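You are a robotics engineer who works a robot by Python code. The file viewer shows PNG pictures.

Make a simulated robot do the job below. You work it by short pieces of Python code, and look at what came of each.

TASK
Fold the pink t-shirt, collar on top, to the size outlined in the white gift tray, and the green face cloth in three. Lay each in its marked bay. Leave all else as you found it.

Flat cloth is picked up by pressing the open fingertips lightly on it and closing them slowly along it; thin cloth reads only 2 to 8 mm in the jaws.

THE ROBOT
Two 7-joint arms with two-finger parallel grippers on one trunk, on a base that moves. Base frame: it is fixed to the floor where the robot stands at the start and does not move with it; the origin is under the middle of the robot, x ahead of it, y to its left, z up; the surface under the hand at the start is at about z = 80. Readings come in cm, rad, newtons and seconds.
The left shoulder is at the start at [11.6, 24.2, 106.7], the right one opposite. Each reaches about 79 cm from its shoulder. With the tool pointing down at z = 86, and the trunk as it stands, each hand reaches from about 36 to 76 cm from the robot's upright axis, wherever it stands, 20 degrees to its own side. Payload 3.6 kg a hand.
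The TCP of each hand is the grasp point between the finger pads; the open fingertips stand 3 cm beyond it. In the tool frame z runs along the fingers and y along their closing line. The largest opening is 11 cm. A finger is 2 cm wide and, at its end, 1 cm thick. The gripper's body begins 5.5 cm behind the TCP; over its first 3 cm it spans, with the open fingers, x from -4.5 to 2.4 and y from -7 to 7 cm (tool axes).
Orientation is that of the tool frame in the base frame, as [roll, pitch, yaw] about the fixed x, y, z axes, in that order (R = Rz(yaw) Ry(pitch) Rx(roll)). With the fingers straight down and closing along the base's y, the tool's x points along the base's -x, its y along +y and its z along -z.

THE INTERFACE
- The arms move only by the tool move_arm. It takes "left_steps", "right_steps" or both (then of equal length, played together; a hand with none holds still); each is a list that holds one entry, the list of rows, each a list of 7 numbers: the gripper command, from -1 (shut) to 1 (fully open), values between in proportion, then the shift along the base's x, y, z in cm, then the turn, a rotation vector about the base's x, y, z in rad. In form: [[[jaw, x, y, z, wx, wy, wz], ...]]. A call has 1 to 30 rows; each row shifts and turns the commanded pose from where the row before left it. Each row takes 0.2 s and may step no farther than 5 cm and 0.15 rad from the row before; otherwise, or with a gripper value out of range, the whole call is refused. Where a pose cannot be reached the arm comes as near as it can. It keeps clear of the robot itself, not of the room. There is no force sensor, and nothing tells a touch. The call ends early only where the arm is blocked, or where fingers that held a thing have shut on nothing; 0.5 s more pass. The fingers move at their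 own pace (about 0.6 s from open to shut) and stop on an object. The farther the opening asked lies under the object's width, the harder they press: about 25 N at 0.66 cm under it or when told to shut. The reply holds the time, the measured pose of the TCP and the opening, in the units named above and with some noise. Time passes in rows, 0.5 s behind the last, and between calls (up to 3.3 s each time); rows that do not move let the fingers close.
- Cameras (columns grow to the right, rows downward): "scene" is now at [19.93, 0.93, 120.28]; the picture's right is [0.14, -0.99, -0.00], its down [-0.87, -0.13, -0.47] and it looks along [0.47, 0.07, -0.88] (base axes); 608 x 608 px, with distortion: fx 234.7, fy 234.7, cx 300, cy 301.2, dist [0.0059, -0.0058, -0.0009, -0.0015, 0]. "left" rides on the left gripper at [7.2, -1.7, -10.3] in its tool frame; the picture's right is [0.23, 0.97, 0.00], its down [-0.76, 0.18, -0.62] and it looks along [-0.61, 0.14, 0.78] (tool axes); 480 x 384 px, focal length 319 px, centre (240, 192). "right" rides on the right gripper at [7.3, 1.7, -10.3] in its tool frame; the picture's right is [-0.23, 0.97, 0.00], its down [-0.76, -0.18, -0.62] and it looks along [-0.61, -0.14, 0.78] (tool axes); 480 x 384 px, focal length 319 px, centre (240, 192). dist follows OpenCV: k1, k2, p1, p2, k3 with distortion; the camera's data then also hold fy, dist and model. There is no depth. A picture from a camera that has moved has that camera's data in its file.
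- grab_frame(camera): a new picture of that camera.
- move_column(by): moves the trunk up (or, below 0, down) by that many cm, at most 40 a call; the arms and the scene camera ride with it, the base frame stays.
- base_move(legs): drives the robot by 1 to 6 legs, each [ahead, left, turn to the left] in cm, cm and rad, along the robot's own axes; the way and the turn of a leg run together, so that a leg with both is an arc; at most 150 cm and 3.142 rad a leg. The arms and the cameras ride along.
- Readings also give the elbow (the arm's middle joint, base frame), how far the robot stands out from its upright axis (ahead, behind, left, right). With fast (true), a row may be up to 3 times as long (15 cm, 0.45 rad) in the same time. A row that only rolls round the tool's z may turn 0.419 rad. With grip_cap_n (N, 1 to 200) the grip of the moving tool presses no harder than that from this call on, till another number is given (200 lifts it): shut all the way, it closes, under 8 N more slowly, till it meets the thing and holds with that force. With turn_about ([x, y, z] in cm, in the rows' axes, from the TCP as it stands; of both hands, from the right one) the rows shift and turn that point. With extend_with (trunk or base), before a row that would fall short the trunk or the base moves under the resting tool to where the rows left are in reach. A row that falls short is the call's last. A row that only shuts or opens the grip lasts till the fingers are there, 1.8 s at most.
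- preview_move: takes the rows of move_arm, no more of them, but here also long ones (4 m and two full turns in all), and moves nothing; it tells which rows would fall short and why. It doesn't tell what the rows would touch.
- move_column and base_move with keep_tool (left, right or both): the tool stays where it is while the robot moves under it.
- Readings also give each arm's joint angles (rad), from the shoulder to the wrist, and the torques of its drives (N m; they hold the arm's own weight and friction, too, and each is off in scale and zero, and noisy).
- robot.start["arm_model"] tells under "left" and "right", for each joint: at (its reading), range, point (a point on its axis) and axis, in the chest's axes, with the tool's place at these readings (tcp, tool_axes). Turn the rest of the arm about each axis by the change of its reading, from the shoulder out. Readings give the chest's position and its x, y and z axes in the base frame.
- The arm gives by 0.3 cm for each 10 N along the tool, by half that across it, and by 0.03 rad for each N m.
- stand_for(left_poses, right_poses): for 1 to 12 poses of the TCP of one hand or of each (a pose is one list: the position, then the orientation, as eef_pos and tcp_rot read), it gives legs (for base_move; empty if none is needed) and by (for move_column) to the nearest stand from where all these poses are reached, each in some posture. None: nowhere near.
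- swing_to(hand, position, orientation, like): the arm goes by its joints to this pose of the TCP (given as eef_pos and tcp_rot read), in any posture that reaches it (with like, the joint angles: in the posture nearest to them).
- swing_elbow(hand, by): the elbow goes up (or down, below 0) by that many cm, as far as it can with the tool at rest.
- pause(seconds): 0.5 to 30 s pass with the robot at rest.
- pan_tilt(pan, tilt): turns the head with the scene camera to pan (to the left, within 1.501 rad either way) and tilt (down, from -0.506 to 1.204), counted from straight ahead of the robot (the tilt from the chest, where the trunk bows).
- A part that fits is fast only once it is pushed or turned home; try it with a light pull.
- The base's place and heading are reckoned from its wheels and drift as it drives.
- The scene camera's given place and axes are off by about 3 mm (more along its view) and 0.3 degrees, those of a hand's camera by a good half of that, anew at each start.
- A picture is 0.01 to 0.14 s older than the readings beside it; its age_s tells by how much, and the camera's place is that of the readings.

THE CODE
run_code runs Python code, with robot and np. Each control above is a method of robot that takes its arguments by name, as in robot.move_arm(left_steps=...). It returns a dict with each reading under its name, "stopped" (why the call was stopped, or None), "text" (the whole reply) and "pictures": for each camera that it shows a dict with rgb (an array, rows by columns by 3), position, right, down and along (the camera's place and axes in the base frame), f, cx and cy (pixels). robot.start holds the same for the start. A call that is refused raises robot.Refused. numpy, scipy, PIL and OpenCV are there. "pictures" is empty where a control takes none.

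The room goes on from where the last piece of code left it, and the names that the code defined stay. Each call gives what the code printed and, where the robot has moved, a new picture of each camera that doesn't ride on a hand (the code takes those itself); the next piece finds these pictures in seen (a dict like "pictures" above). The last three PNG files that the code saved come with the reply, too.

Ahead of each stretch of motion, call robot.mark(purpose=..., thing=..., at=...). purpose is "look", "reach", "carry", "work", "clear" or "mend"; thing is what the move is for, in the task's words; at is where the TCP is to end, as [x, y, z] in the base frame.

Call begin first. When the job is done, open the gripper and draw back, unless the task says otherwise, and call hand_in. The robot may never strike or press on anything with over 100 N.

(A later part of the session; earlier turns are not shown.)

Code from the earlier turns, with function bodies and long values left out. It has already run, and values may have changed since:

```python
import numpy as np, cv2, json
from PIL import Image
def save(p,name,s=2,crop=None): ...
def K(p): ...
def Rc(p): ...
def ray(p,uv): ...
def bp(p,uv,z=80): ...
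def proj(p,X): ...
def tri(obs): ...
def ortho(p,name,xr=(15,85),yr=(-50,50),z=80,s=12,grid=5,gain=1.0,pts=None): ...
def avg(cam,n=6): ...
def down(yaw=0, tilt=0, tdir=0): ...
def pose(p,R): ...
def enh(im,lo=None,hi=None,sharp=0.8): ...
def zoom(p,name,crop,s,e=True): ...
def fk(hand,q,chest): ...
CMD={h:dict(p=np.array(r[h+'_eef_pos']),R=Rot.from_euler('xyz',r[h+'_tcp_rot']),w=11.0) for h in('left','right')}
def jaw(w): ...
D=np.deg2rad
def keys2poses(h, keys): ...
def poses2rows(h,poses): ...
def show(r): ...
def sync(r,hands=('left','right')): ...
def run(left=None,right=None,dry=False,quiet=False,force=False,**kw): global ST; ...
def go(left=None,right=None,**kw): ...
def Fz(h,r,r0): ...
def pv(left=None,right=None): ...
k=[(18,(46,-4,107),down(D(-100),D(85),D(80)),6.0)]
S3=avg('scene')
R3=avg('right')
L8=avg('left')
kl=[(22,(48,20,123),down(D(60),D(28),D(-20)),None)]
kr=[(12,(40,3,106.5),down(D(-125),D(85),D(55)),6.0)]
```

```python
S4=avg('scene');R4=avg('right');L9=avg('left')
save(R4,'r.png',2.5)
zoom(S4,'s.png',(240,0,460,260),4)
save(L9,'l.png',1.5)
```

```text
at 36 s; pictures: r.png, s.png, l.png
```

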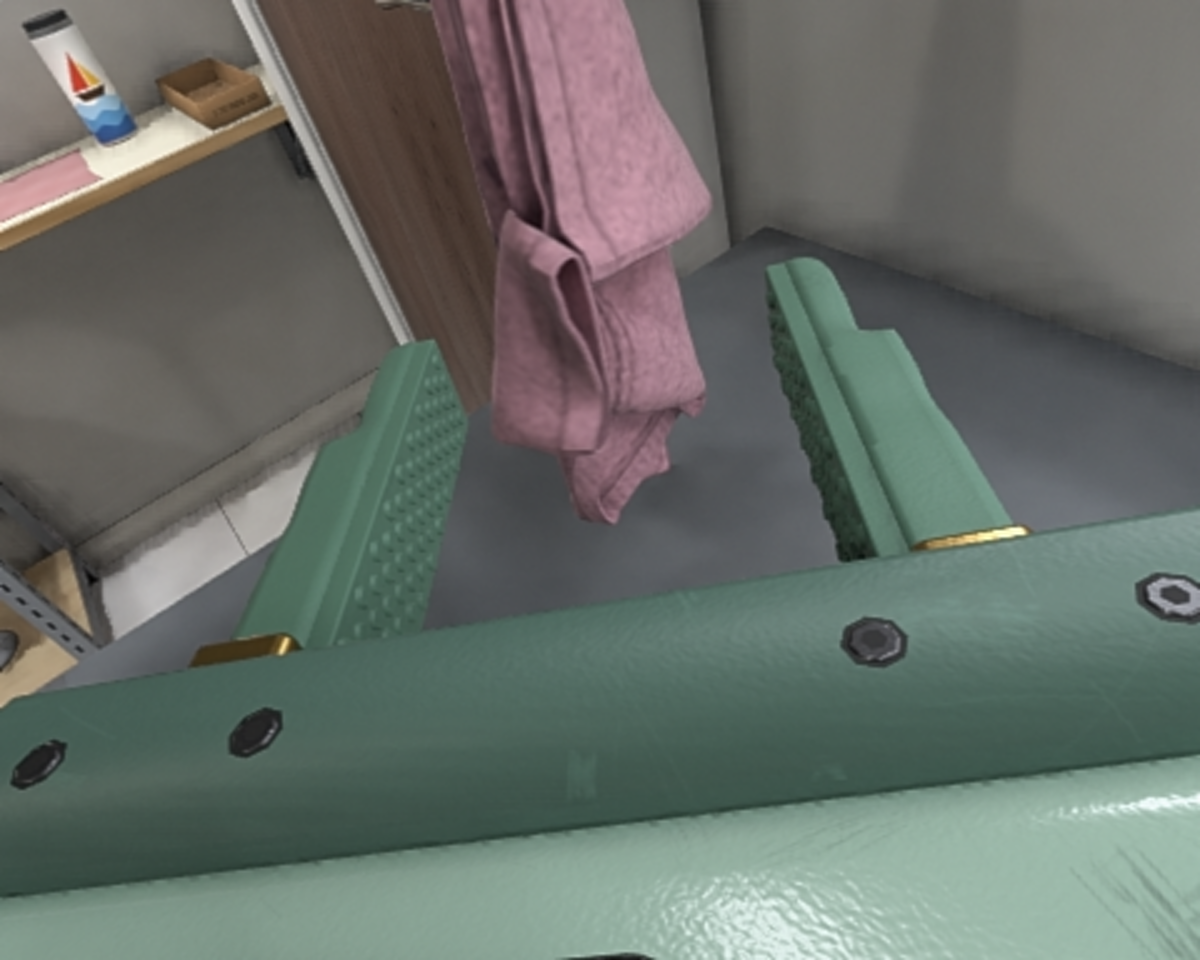

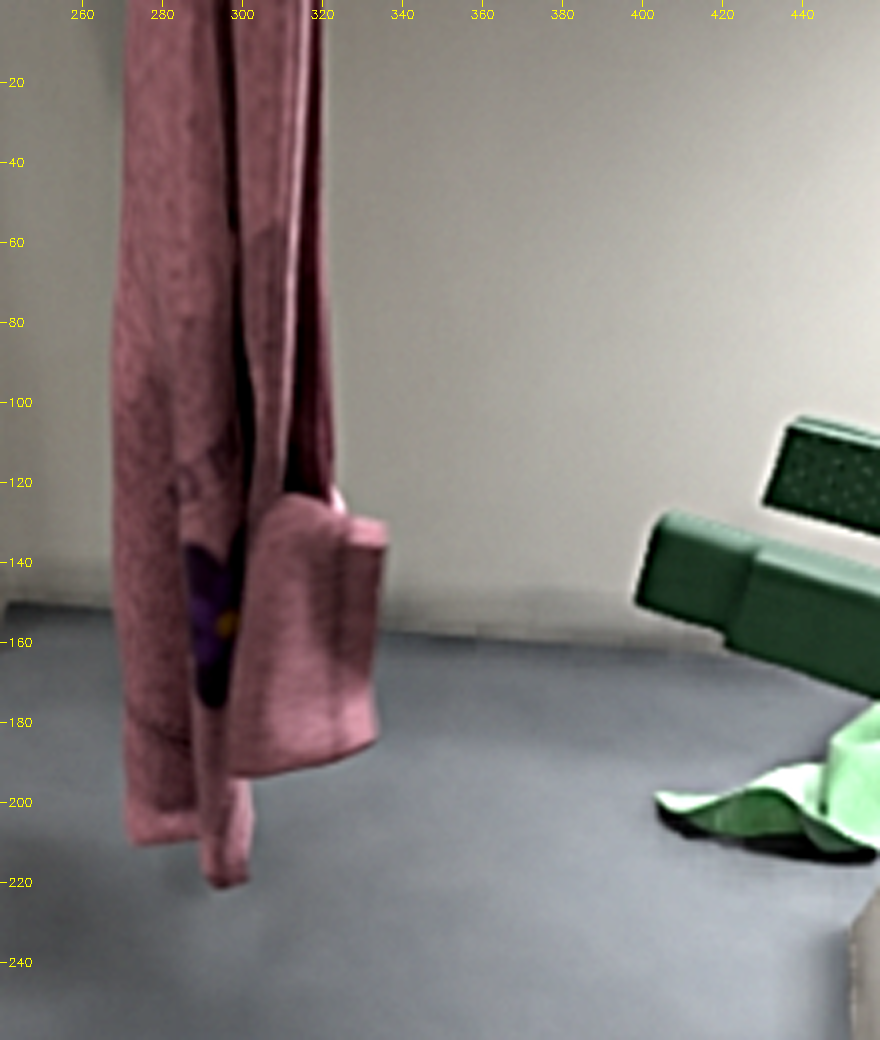

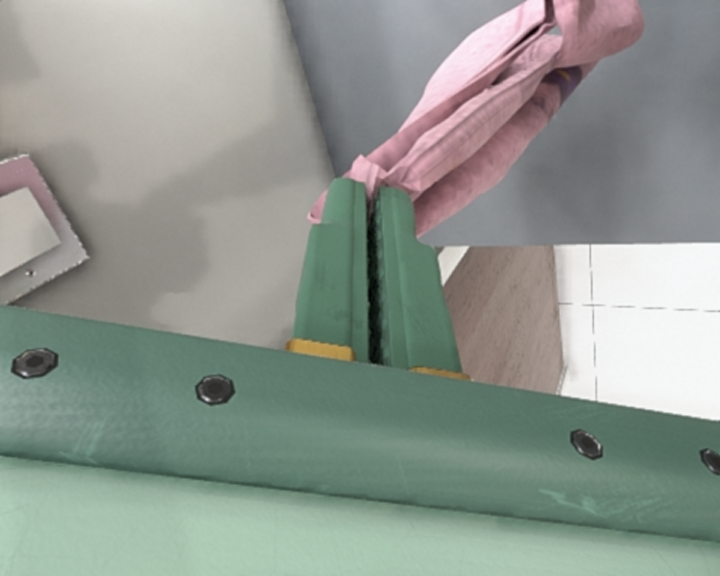

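```python
zoom(R4,'r.png',(170,0,300,200),6)
zoom(L9,'l.png',(220,0,450,170),5)
for s in(22,23,24,25,26,27,28):
    X=R4['position']+ray(R4,(238.5,112))[0]*s;print(s,X.round(1),proj(S4,X).round(),proj(L9,X).round())
print('sleeve top hem',tri([(S4,(336,131)),(R4,(227,103))]))
print('sleeve bottom hem',tri([(S4,(333,184)),(R4,(240,180))]))
print('sleeve top fold',tri([(S4,(311,123)),(R4,(204,84))]))
```

```text
22 [ 45.   11.1 104. ] [362. 128.] [385. -91.]
23 [ 45.4  11.8 103.5] [355. 130.] [380. -73.]
24 [ 45.8  12.6 103.1] [349. 132.] [375. -57.]
25 [ 46.2  13.4 102.6] [343. 134.] [371. -42.]
26 [ 46.6  14.1 102.1] [337. 135.] [366. -28.]
27 [ 47.   14.9 101.6] [331. 137.] [363. -15.]
28 [ 47.5  15.7 101.1] [326. 139.] [359.  -3.]
sleeve top hem (array([ 45.96160858,  14.39152212, 103.03430752]), [0.1, 0.1])
sleeve bottom hem (array([44.82013639, 13.86576701, 96.01285324]), [0.1, 0.1])
sleeve top fold (array([ 46.13407799,  17.85189475, 103.65484366]), [0.08, 0.08])
at 36 s; pictures: r.png, l.png
```

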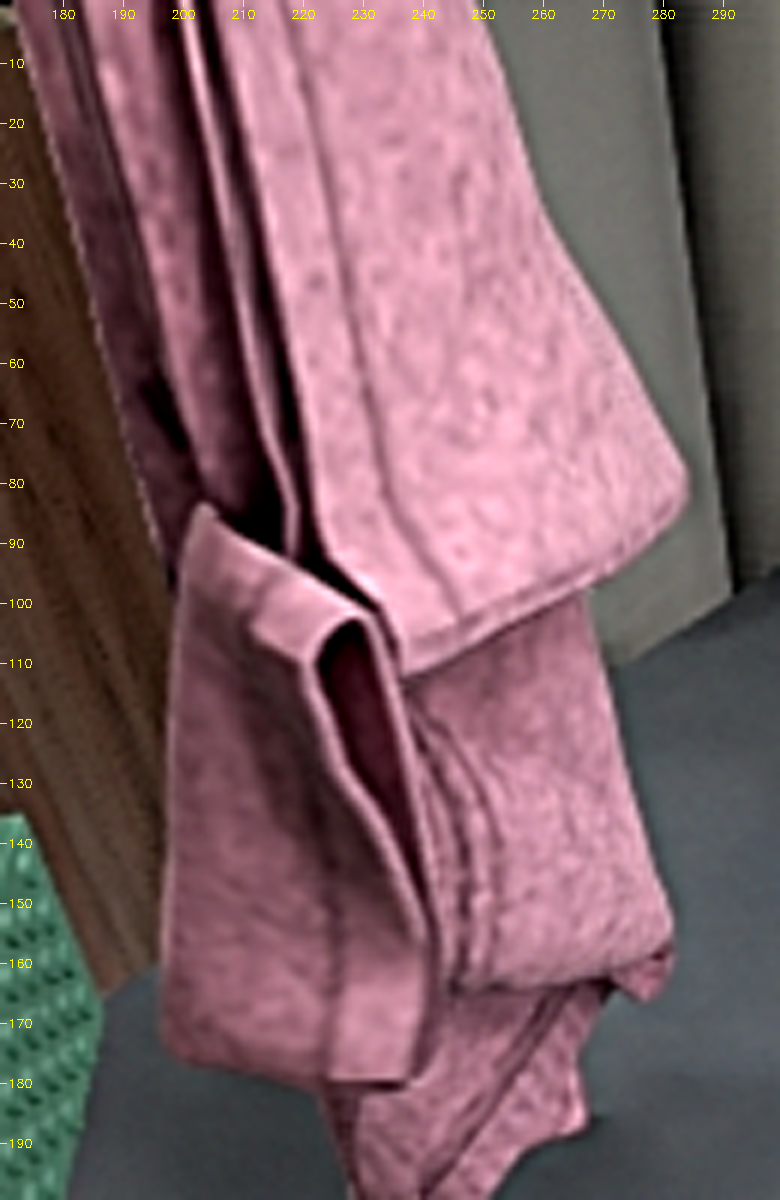

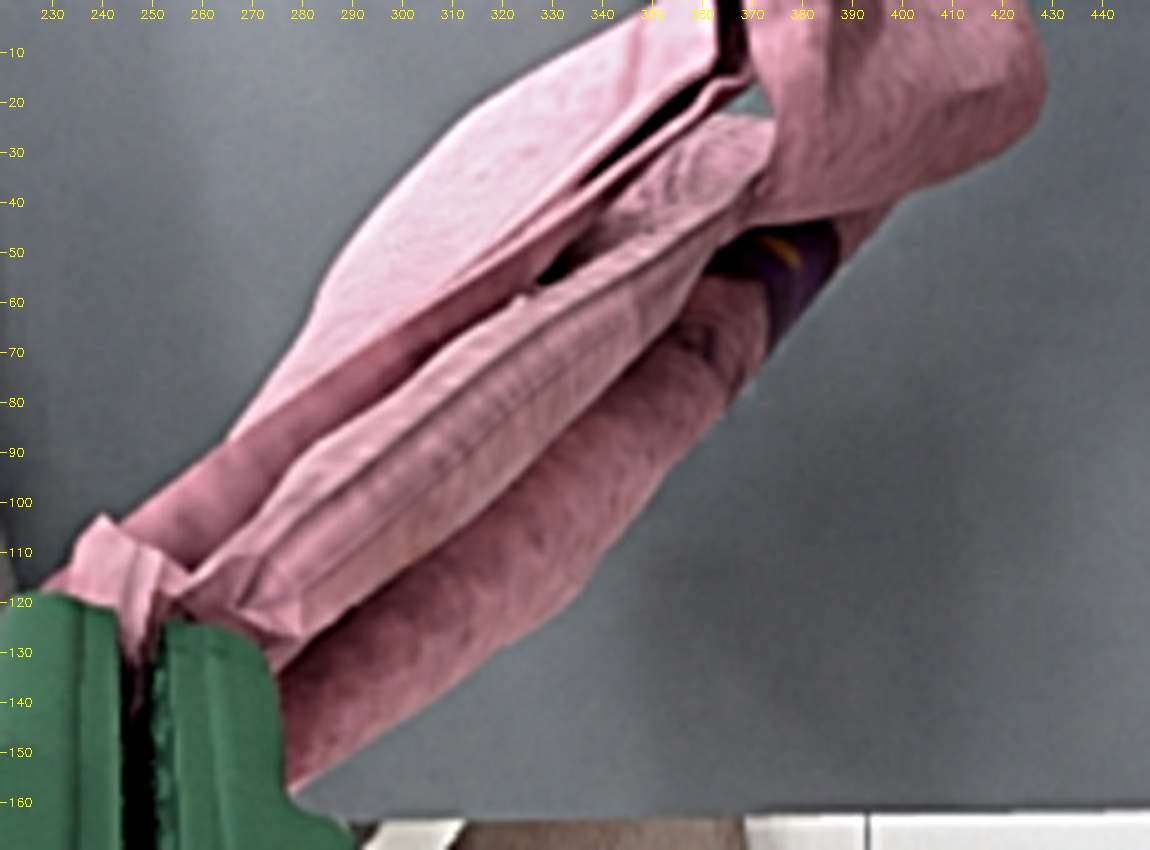

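```python
print('front hem bend',tri([(R4,(223.5,92)),(L9,(363,12))]),tri([(R4,(223.5,92)),(L9,(363,12)),(S4,(322.5,122))]))
print('stitch bend',tri([(R4,(234,81)),(L9,(346,15))]))
print('back hem',tri([(R4,(218,84)),(L9,(363,17))]))
print('sleeve fold',tri([(R4,(204,84)),(L9,(376,33))]))
def epi(pa,uv,pb,ss):
    for s in ss:
        X=pa['position']+ray(pa,uv)[0]*s;print('  ',s,X.round(1),[proj(q,X).round().tolist() for q in pb])
print('side bulge');epi(R4,(284,81),[S4,L9],range(28,37))
print('corner');epi(R4,(237,112),[S4,L9],np.arange(25,30,.5))
print('front hem higher');epi(R4,(214,30),[S4,L9],np.arange(24,29,.5))
print('side seam of held corner');epi(R4,(199,70),[S4,L9],np.arange(25,31,.5))
```

```text
front hem bend (array([ 46.97270156,  16.6505876 , 102.89186496]), [0.11, 0.11]) (array([ 46.92210693,  16.45773796, 103.21298843]), [0.2, 0.23, 0.23])
stitch bend (array([ 48.14666706,  16.54230717, 103.34676876]), [0.09, 0.09])
back hem (array([ 46.85100615,  16.9438843 , 103.59492591]), [0.09, 0.09])
sleeve fold (array([ 46.09096291,  18.22103268, 103.57955889]), [0.21, 0.21])
side bulge
   28 [ 51.4  14.  102.5] [[341.0, 115.0], [304.0, -11.0]]
   29 [ 51.9  14.7 102.1] [[336.0, 116.0], [301.0, -0.0]]
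   30 [ 52.5  15.4 101.6] [[331.0, 117.0], [298.0, 10.0]]
   31 [ 53.   16.1 101.2] [[327.0, 118.0], [295.0, 20.0]]
   32 [ 53.6  16.8 100.8] [[322.0, 119.0], [292.0, 29.0]]
   33 [ 54.1  17.5 100.3] [[318.0, 120.0], [290.0, 37.0]]
   34 [54.7 18.2 99.9] [[314.0, 121.0], [287.0, 45.0]]
   35 [55.3 18.9 99.5] [[310.0, 122.0], [285.0, 53.0]]
   36 [55.8 19.6 99. ] [[306.0, 123.0], [283.0, 60.0]]
corner
   25.0 [ 46.1  13.4 102.6] [[342.0, 134.0], [372.0, -41.0]]
   25.5 [ 46.3  13.8 102.4] [[340.0, 135.0], [370.0, -34.0]]
   26.0 [ 46.5  14.2 102.1] [[337.0, 135.0], [368.0, -27.0]]
   26.5 [ 46.7  14.6 101.9] [[334.0, 136.0], [366.0, -20.0]]
   27.0 [ 46.9  15.  101.6] [[331.0, 137.0], [364.0, -14.0]]
   27.5 [ 47.1  15.4 101.4] [[328.0, 138.0], [362.0, -8.0]]
   28.0 [ 47.3  15.8 101.1] [[326.0, 139.0], [360.0, -2.0]]
   28.5 [ 47.6  16.1 100.9] [[323.0, 140.0], [359.0, 4.0]]
   29.0 [ 47.8  16.5 100.7] [[320.0, 140.0], [357.0, 9.0]]
   29.5 [ 48.   16.9 100.4] [[318.0, 141.0], [355.0, 14.0]]
front hem higher
   24.0 [ 46.6  14.6 108.2] [[341.0, 78.0], [348.0, -16.0]]
   24.5 [ 46.9  15.  108.1] [[337.0, 78.0], [346.0, -7.0]]
   25.0 [ 47.1  15.4 108. ] [[333.0, 79.0], [343.0, 1.0]]
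   25.5 [ 47.3  15.8 107.8] [[330.0, 79.0], [341.0, 9.0]]
   26.0 [ 47.5  16.3 107.7] [[326.0, 79.0], [339.0, 17.0]]
   26.5 [ 47.8  16.7 107.6] [[323.0, 80.0], [336.0, 24.0]]
   27.0 [ 48.   17.1 107.4] [[320.0, 80.0], [334.0, 31.0]]
   27.5 [ 48.2  17.5 107.3] [[316.0, 81.0], [332.0, 38.0]]
   28.0 [ 48.4  18.  107.2] [[313.0, 81.0], [330.0, 44.0]]
   28.5 [ 48.7  18.4 107. ] [[310.0, 81.0], [328.0, 51.0]]
side seam of held corner
   25.0 [ 45.1  15.6 105.9] [[329.0, 107.0], [380.0, -7.0]]
   25.5 [ 45.3  16.  105.7] [[325.0, 108.0], [378.0, 1.0]]
   26.0 [ 45.5  16.5 105.5] [[322.0, 109.0], [376.0, 8.0]]
   26.5 [ 45.7  16.9 105.4] [[319.0, 109.0], [374.0, 15.0]]
   27.0 [ 45.9  17.3 105.2] [[315.0, 110.0], [372.0, 22.0]]
   27.5 [ 46.1  17.7 105. ] [[312.0, 111.0], [370.0, 29.0]]
   28.0 [ 46.3  18.2 104.8] [[309.0, 111.0], [368.0, 35.0]]
   28.5 [ 46.4  18.6 104.7] [[306.0, 112.0], [366.0, 41.0]]
   29.0 [ 46.6  19.  104.5] [[303.0, 113.0], [364.0, 47.0]]
   29.5 [ 46.8  19.5 104.3] [[300.0, 113.0], [363.0, 53.0]]
   30.0 [ 47.   19.9 104.1] [[297.0, 114.0], [361.0, 59.0]]
   30.5 [ 47.2  20.3 103.9] [[294.0, 114.0], [359.0, 64.0]]
at 36 s; pictures: none, as the robot has not moved
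```

```python
def hz(az,dn):  # fingers along azimuth az, dn degrees below level, camera on top
    return down(D(az-180),D(90-dn),D(az))
for az in(0,10,20,30):
  for dn in (25,35,45):
    R=hz(az,dn);tip=np.array([49.7,16.6,103.3]);z=R.apply([0,0,1])
    print(az,dn,pv(right=[(10,tip-11*z,R,3.0),(15,tip-3*z,R,None)])[:130])
```

```text
0 25 right hand would fall short: row 3, 4, 5, 6, 7, 8, 9, 10 (row 3: joint 4, 5 at its end (1 is at the shoulder); short by 0.3 cm and
0 35 right hand would fall short: row 4, 5, 6, 7 (row 4: joint 4, 5 at its end (1 is at the shoulder); short by 1.2 cm and 0.087 rad; a
0 45 every row is in reach
10 25 right hand would fall short: row 4, 5, 6, 7, 8, 9, 10, 12 (row 4: joint 4, 5 at its end (1 is at the shoulder); short by 0.9 cm an
10 35 every row is in reach
10 45 every row is in reach
20 25 right hand would fall short: row 5, 6, 7, 8, 11, 12, 13, 14 (row 5: joint 4, 5 at its end (1 is at the shoulder); short by 0.6 cm 
20 35 every row is in reach
20 45 every row is in reach
30 25 every row is in reach
30 35 every row is in reach
30 45 every row is in reach
at 40 s; pictures: scene
```

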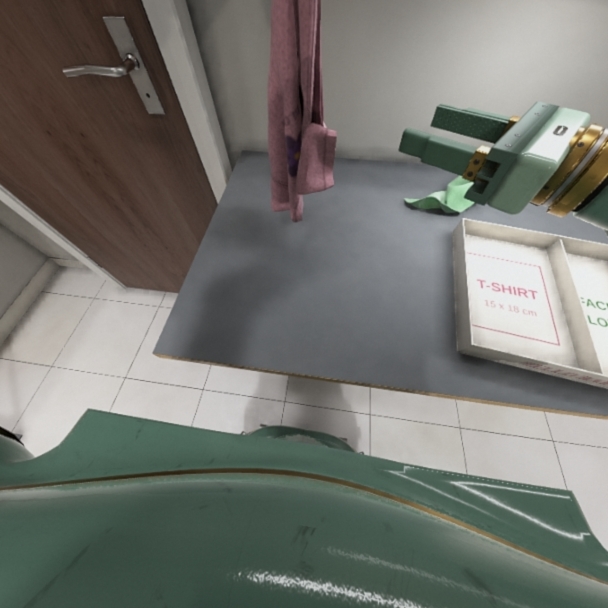

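```python
Rg=hz(15,35);zg=Rg.apply([0,0,1]);tip=np.array([49.7,16.8,103.3])
robot.mark(purpose='reach',thing='pink t-shirt',at=(tip-3*zg).tolist())
r=go(right=[(10,tip-10*zg,Rg,2.8)])
S5=avg('scene');R5=avg('right');L10=avg('left')
save(R5,'r.png',2.5)
zoom(L10,'l.png',(220,0,450,170),4)
```

```text
left [47.98, 19.96, 123.17] err [-0.02 -0.04  0.17] 0.004 w 0.28 q [2.65, 0.31, -1.72, 1.24, 2.57, -1.83, 2.58] tau [19.33, 0.75, 4.71, -1.73]
right [41.63, 14.82, 109.04] err [-0.16  0.14  0.  ] 0.002 w 2.8 q [2.25, 0.32, -1.5, 2.08, -2.66, 1.83, 0.97] tau [8.82, 2.26, 4.64, -1.92]
t 42.9 stopped None chest [-0.12, 13.13, 107.27]
at 45 s; pictures: scene, r.png, l.png
```

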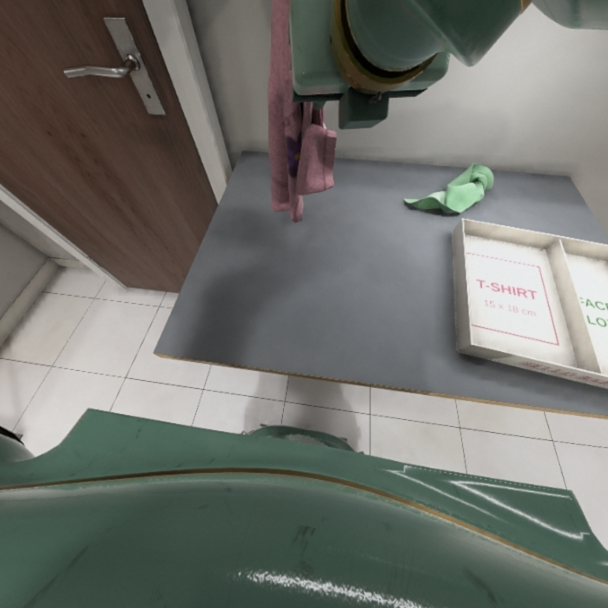

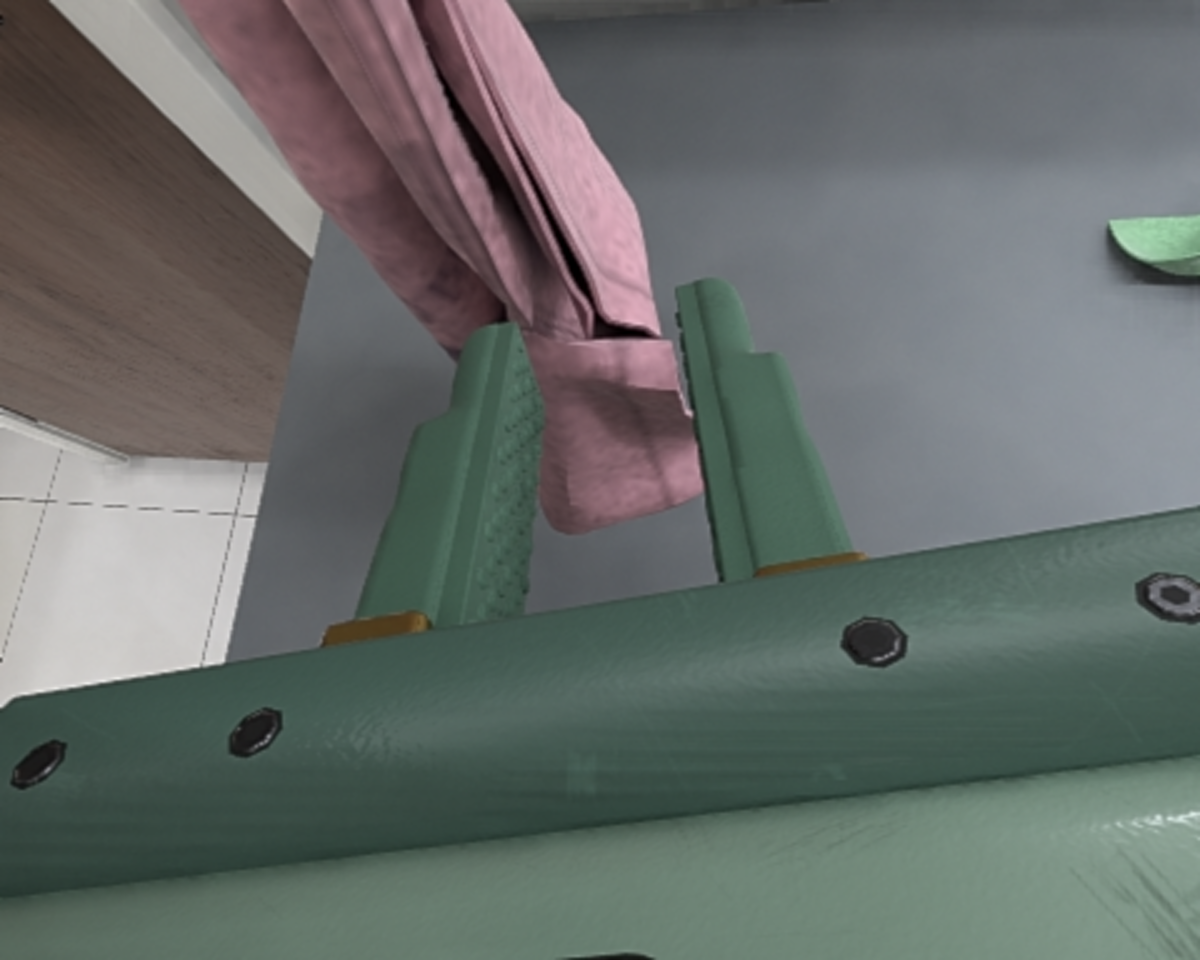

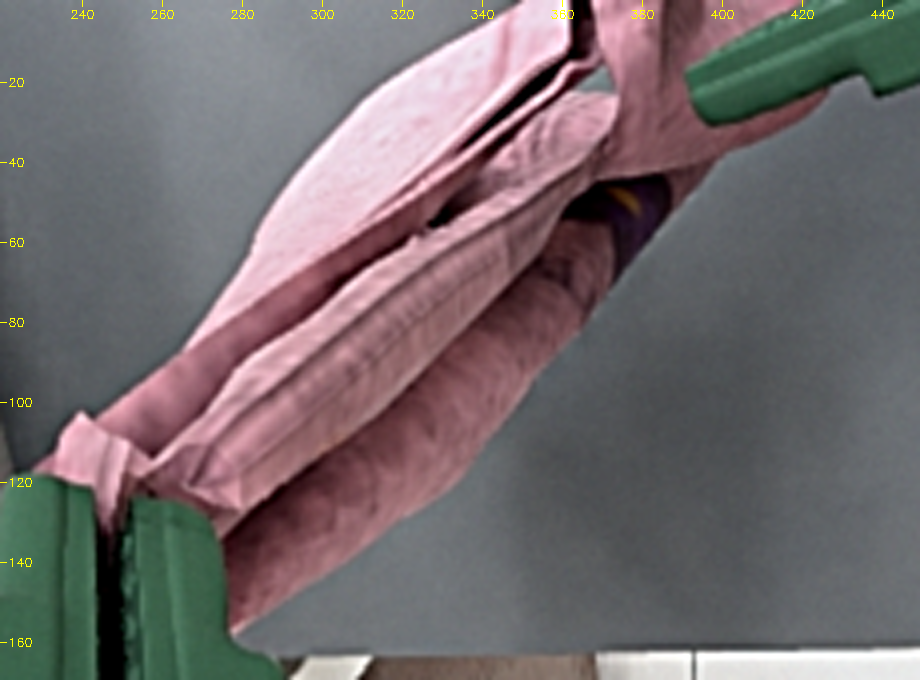

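```python
print('corner',tri([(R4,(237,112)),(R5,(264.5,135))]))
print('front bend',tri([(R4,(223.5,92)),(R5,(239,127))]))
print('sleeve top hem',tri([(R4,(229,101)),(R5,(268,136))]))
def fingers(p,R,w):
    out=[]
    for s in(1,-1):
        out.append([np.array(p)+R.apply([x,s*y,3]) for x,y in[(-1,w/2),(1,w/2),(1,w/2+1),(-1,w/2+1)]])
    return out
def overlay(pic,poses,name,s=3,crop=None):
    im=cv2.resize(pic['rgb'],None,fx=s,fy=s,interpolation=cv2.INTER_CUBIC)
    cols=[(255,255,0),(0,255,255),(255,0,0),(0,0,255)]
    for i,(p,R,w) in enumerate(poses):
        for f in fingers(p,R,w):
            cv2.polylines(im,[((proj(pic,f)+.5)*s).round().astype(np.int32)],True,cols[i%4],1)
    if crop: im=im[crop[1]*s:crop[3]*s,crop[0]*s:crop[2]*s]
    Image.fromarray(im).save(name)
tip=np.array([49.7,16.5,103.3])
ps=[(CMD['right']['p'],Rg,2.8),(tip-6*zg,Rg,2.8),(tip-3*zg,Rg,2.8)]
overlay(R5,ps,'r.png',5,(130,20,340,220));overlay(L10,ps,'l.png',4,(220,0,450,170))
```

```text
corner (array([ 47.0623316 ,  15.20838954, 101.48407941]), [0.0, 0.0])
front bend (array([ 47.00305524,  16.6530197 , 102.86381199]), [0.09, 0.09])
sleeve top hem (array([ 46.33840905,  14.72560165, 102.99899923]), [0.03, 0.03])
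at 45 s; pictures: r.png, l.png
```

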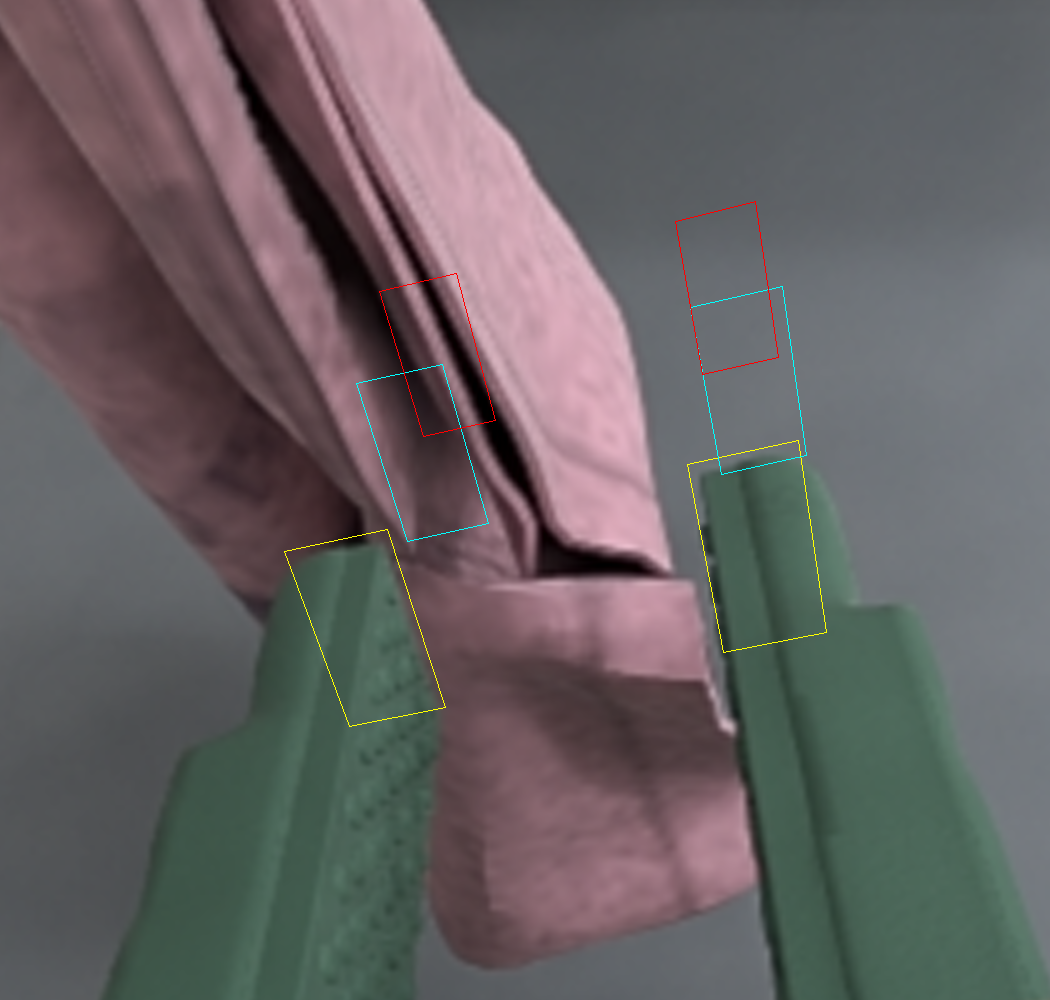

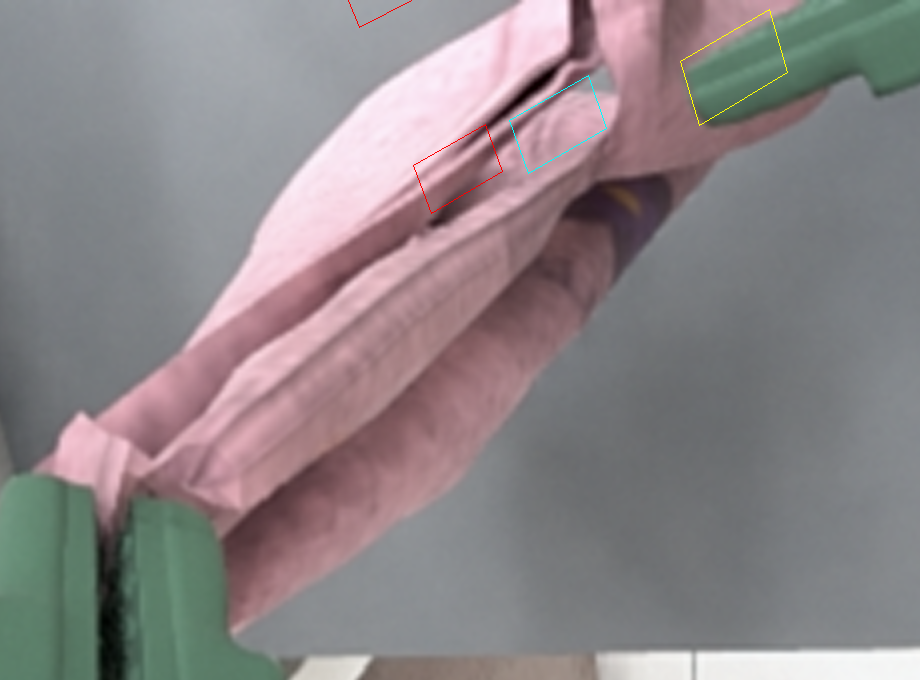

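```python
tip=np.array([49.8,16.5,103.0])
r=go(right=[(4,tip-6*zg+[0,0.05,0.4],Rg,2.8),(8,tip-3*zg,Rg,2.8)])
R6=avg('right',3);L11=avg('left',3)
save(R6,'r.png',2.5)
zoom(L11,'l.png',(220,0,450,170),4)
```

```text
left [47.98, 19.98, 123.17] err [-0.02 -0.02  0.17] 0.004 w 0.28 q [2.65, 0.31, -1.72, 1.23, 2.57, -1.83, 2.58] tau [19.08, 1.25, 4.84, -1.7]
right [47.34, 15.94, 104.78] err [-0.09  0.08  0.06] 0.004 w 2.8 q [2.21, 0.28, -1.65, 1.92, -2.66, 1.58, 1.05] tau [9.91, 1.59, 4.8, -1.66]
t 48.8 stopped None chest [-0.09, 13.15, 107.22]
at 49 s; pictures: scene, r.png, l.png
```

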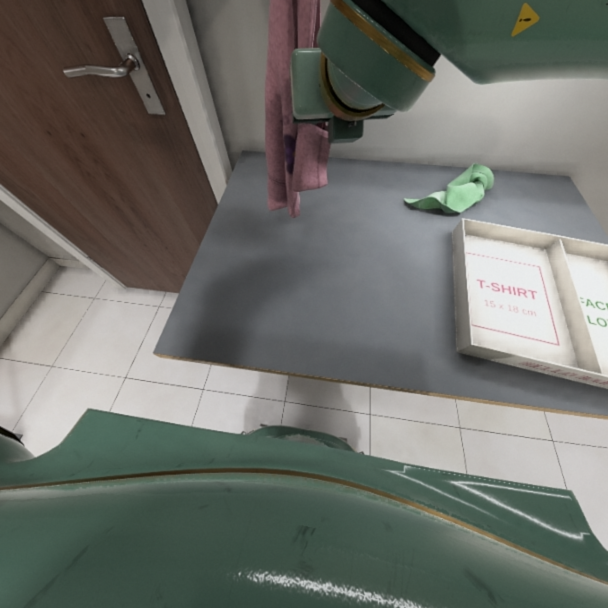

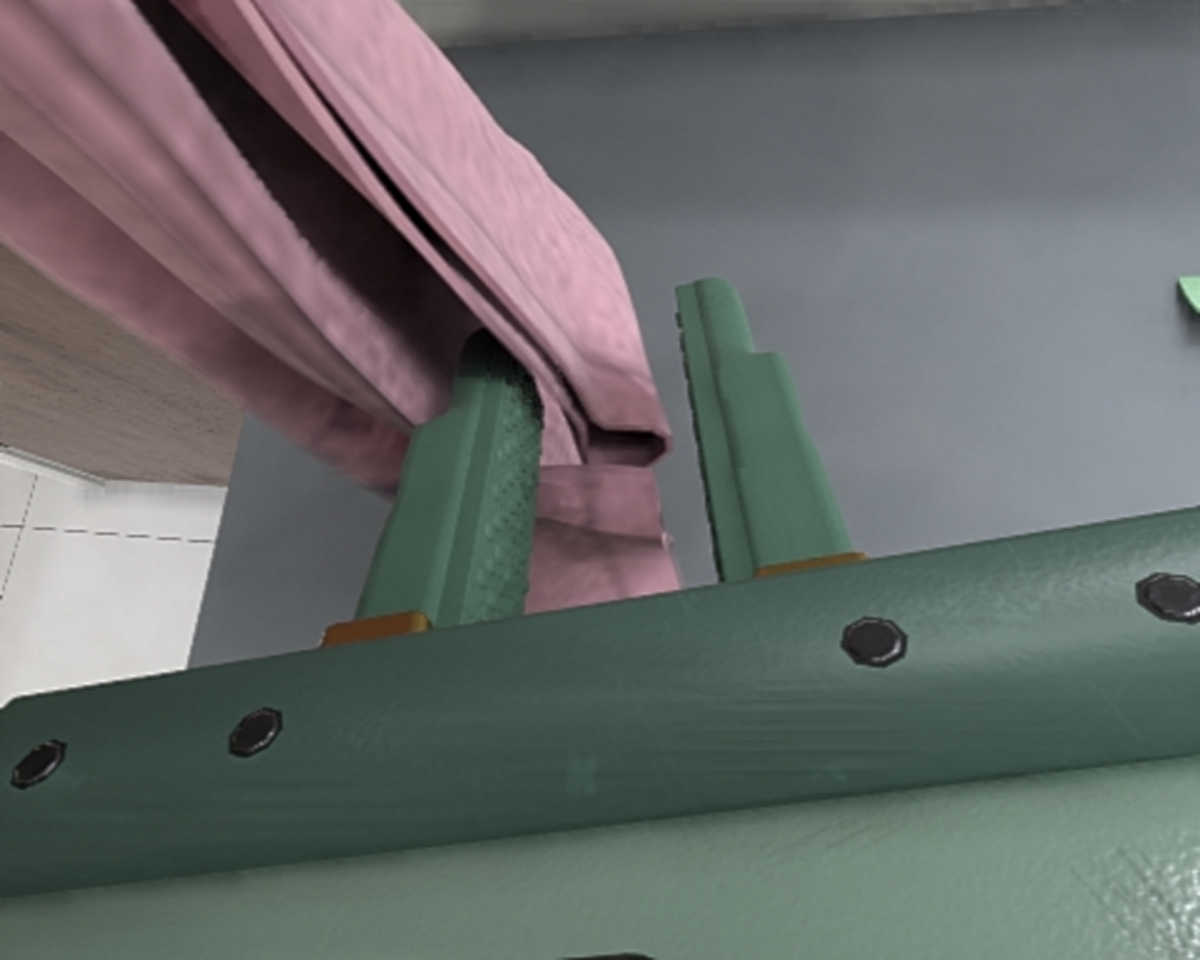

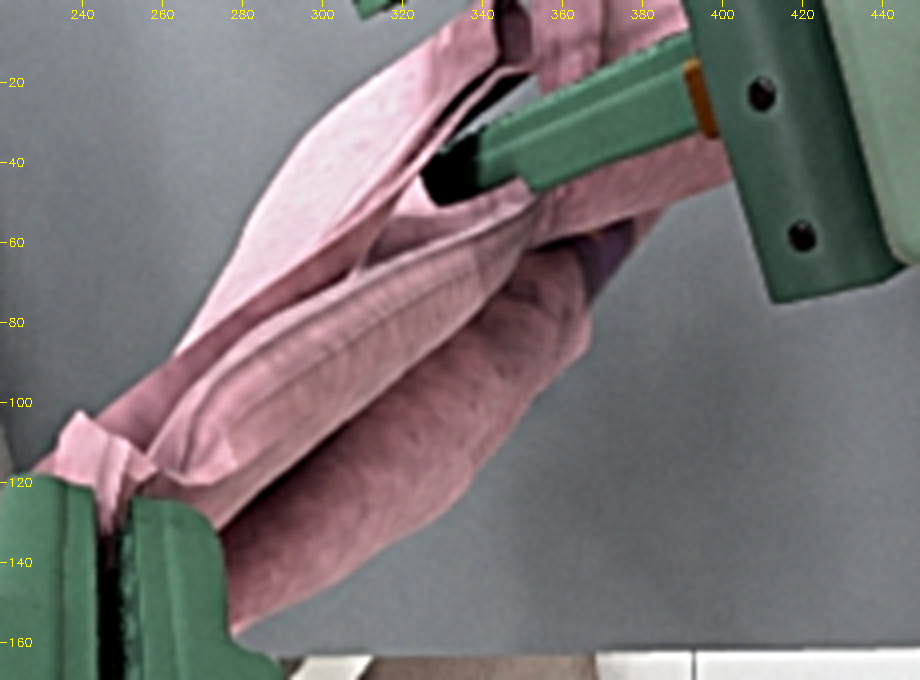

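```python
X,e=tri([(R6,(236,170)),(L11,(343.5,13))]);print(X,e,'tool',CMD['right']['R'].inv().apply(X-CMD['right']['p']))
p=CMD['right']['p']+np.array([1.2,-0.1,-0.2])
r=go(right=[(2,p,None,2.6),(5,p,None,0.0)])
R7=avg('right',3);L12=avg('left',3)
save(R7,'r.png',2.5)
zoom(L12,'l.png',(220,0,450,170),4)
```

```text
[ 48.21659879  16.44382099 103.19499915] [0.06, 0.06] tool [-0.72586136 -0.35554963  1.62339189]
left [47.98, 19.97, 123.17] err [-0.02 -0.03  0.17] 0.004 w 0.28 q [2.65, 0.31, -1.72, 1.23, 2.57, -1.83, 2.58] tau [18.88, 1.13, 4.92, -2.13]
right [48.49, 15.83, 104.53] err [-0.14  0.07  0.01] 0.007 w 0.28 q [2.19, 0.29, -1.65, 1.89, -2.66, 1.56, 1.03] tau [10.38, 0.94, 4.84, -1.75]
t 52.2 stopped None chest [-0.09, 13.15, 107.22]
at 53 s; pictures: scene, r.png, l.png
```

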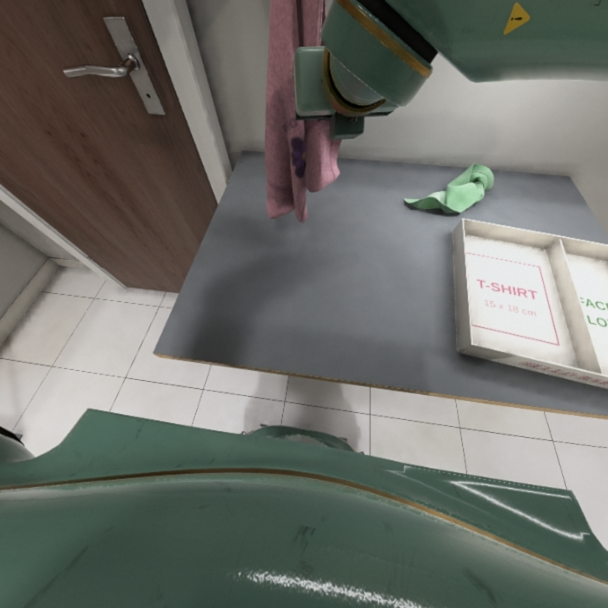

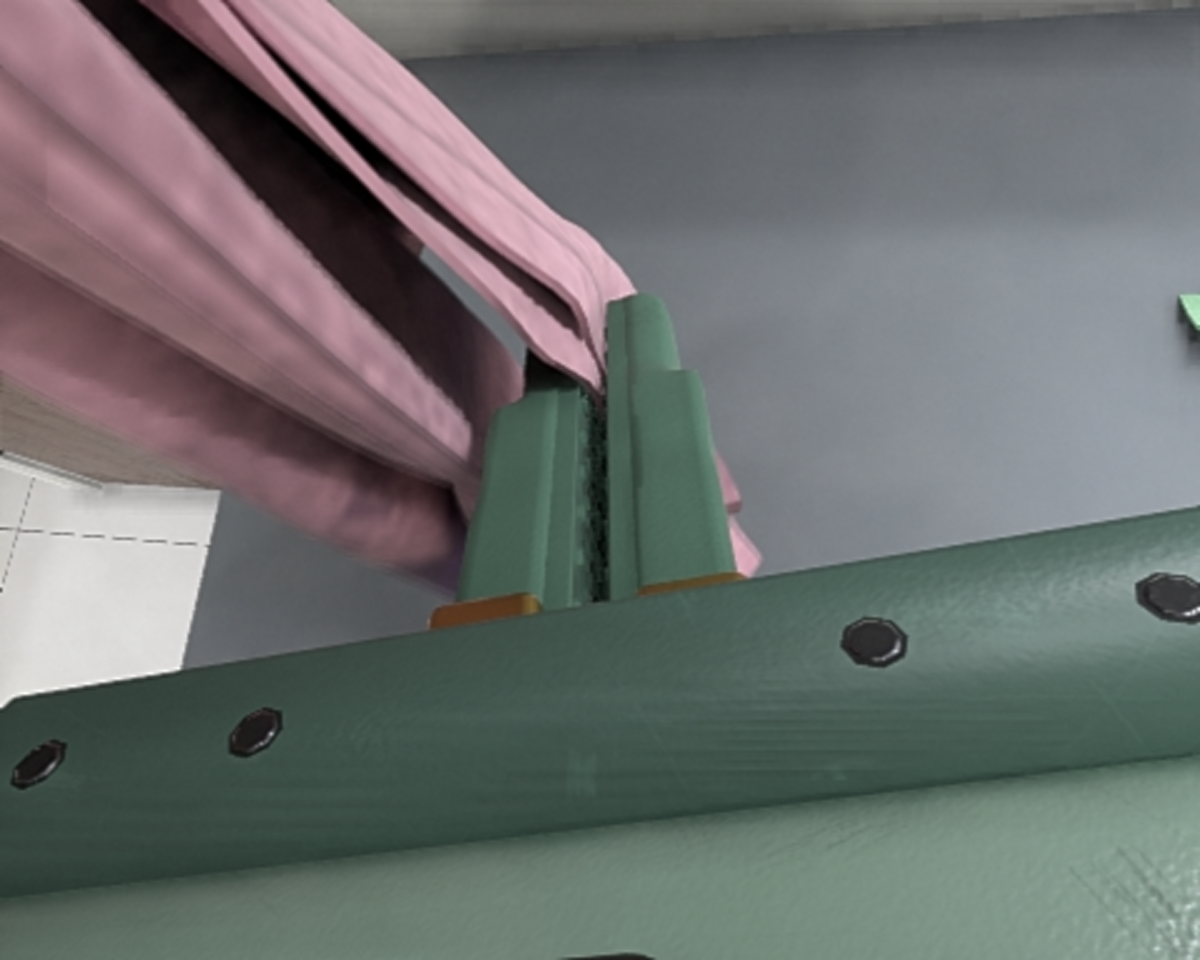

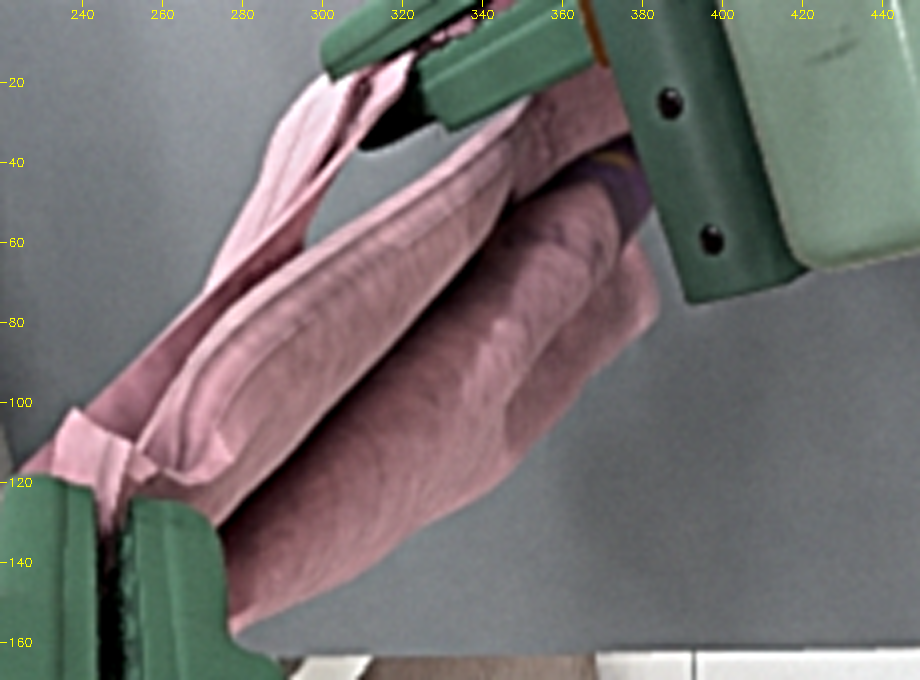

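```python
from scipy.spatial import cKDTree
def boxpts(lo,hi,st=1.0):
    g=[np.linspace(a,b,max(2,int(np.ceil((b-a)/st))+1)) for a,b in zip(lo,hi)]
    X=np.stack(np.meshgrid(*g,indexing='ij'),-1).reshape(-1,3)
    m=np.any((np.abs(X-lo)<1e-6)|(np.abs(X-hi)<1e-6),axis=1);return X[m]
def handpts(h,w=0.3):
    s=-1 if h=='left' else 1
    a=np.linspace(0,2*np.pi,24,endpoint=False)
    cyl=np.array([[4.6*np.cos(t),4.6*np.sin(t),z] for t in a for z in np.arange(-26,-12.9,1.0)])
    return np.vstack([boxpts([-1,w/2,-5.5],[1,w/2+1.5,3]),boxpts([-1,-w/2-1.5,-5.5],[1,-w/2,3]),boxpts([-4.5,-7,-8.5],[2.4,7,-5.5]),boxpts([-4.5,-5.5,-13],[3.5,5.5,-8.5]),cyl,boxpts([5,s*1.7-2.6,-14.5],[10.5,s*1.7+2.6,-8.5])])
def clear(pl,pr):
    n=max(len(pl),len(pr));out=[]
    for i in range(n):
        a=pl[min(i,len(pl)-1)];b=pr[min(i,len(pr)-1)]
        A=a[1].apply(handpts('left',a[2]))+a[0];B=b[1].apply(handpts('right',b[2]))+b[0]
        out.append(cKDTree(A).query(B)[0].min())
    return np.round(out,1)
def tipof(p,R): return np.array(p)+R.apply([0,0,3])
def at(tip,R): return np.array(tip,float)-R.apply([0,0,3])
def tipd(pl,pr): return np.round([np.linalg.norm(tipof(a[0],a[1])-tipof(b[0],b[1])) for a,b in zip(pl,pr)],1)
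def tk(t,tip,R,w=None): return (t,at(tip,R),R,w)
kl=[tk(11,(48.5,23,116.5),down(D(-15),D(25),D(-30))),tk(23,(47,24,114),down(D(-90),D(22),D(-40)))]
kr=[tk(11,(48.5,10,106),down(D(-125),D(32),D(35))),tk(23,(47,7,114),down(D(-90),D(18),D(15)))]
pl,pr=keys2poses('left',kl),keys2poses('right',kr)
print(clear(pl,pr));print(tipd(pl,pr));run(pl,pr,dry=True)
```

```text
[3.2 3.2 3.2 3.1 3.4 4.1 4.1 4.1 4.6 4.7 4.4 3.8 3.  2.7 3.  3.5 4.  4.4
 4.9 5.3 5.5 5.7 5.7]
[17.9 17.7 17.4 17.1 16.8 16.7 16.6 16.6 16.6 16.7 16.7 16.6 16.4 16.3
 16.2 16.1 16.2 16.3 16.4 16.6 16.8 16.9 17. ]
left max step 0.66 0.137 n 23
right max step 0.97 0.081 n 23
PREVIEW every row is in reach
at 54 s; pictures: scene
```

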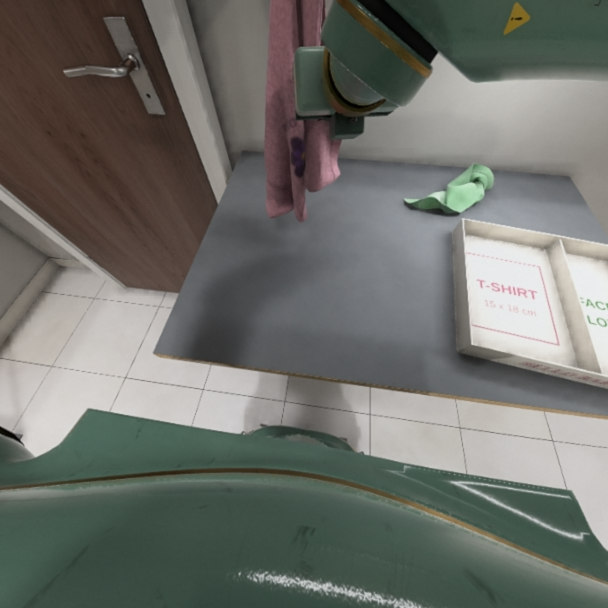

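```python
robot.mark(purpose='work',thing='pink t-shirt',at=pr[-1][0].tolist())
r=run(pl,pr)
```

```text
left [46.1, 24.68, 116.98] err [-0.04 -0.04  0.2 ] 0.005 w 0.24 q [2.17, 0.47, -1.1, 1.46, 2.54, -2.34, 0.38] tau [20.91, -0.33, 5.3, 0.33]
right [45.99, 6.86, 116.91] err [-0.11  0.1   0.06] 0.005 w 0.28 q [2.58, 0.31, -1.73, 1.35, -1.74, 1.91, -1.14] tau [9.92, 1.45, 3.7, -2.98]
t 59.2 stopped None chest [-0.11, 13.15, 107.27]
at 59 s; pictures: scene
```

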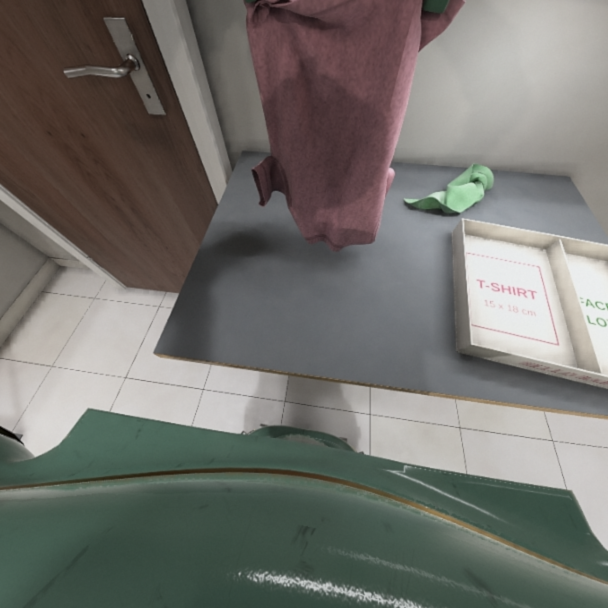

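```python
S6=avg('scene');R8=avg('right',3);L13=avg('left',3)
zoom(S6,'s.png',(200,0,480,280),4,e=False)
save(R8,'r.png',1.5);save(L13,'l.png',1.5)
```

```text
at 62 s; pictures: s.png, r.png, l.png
```

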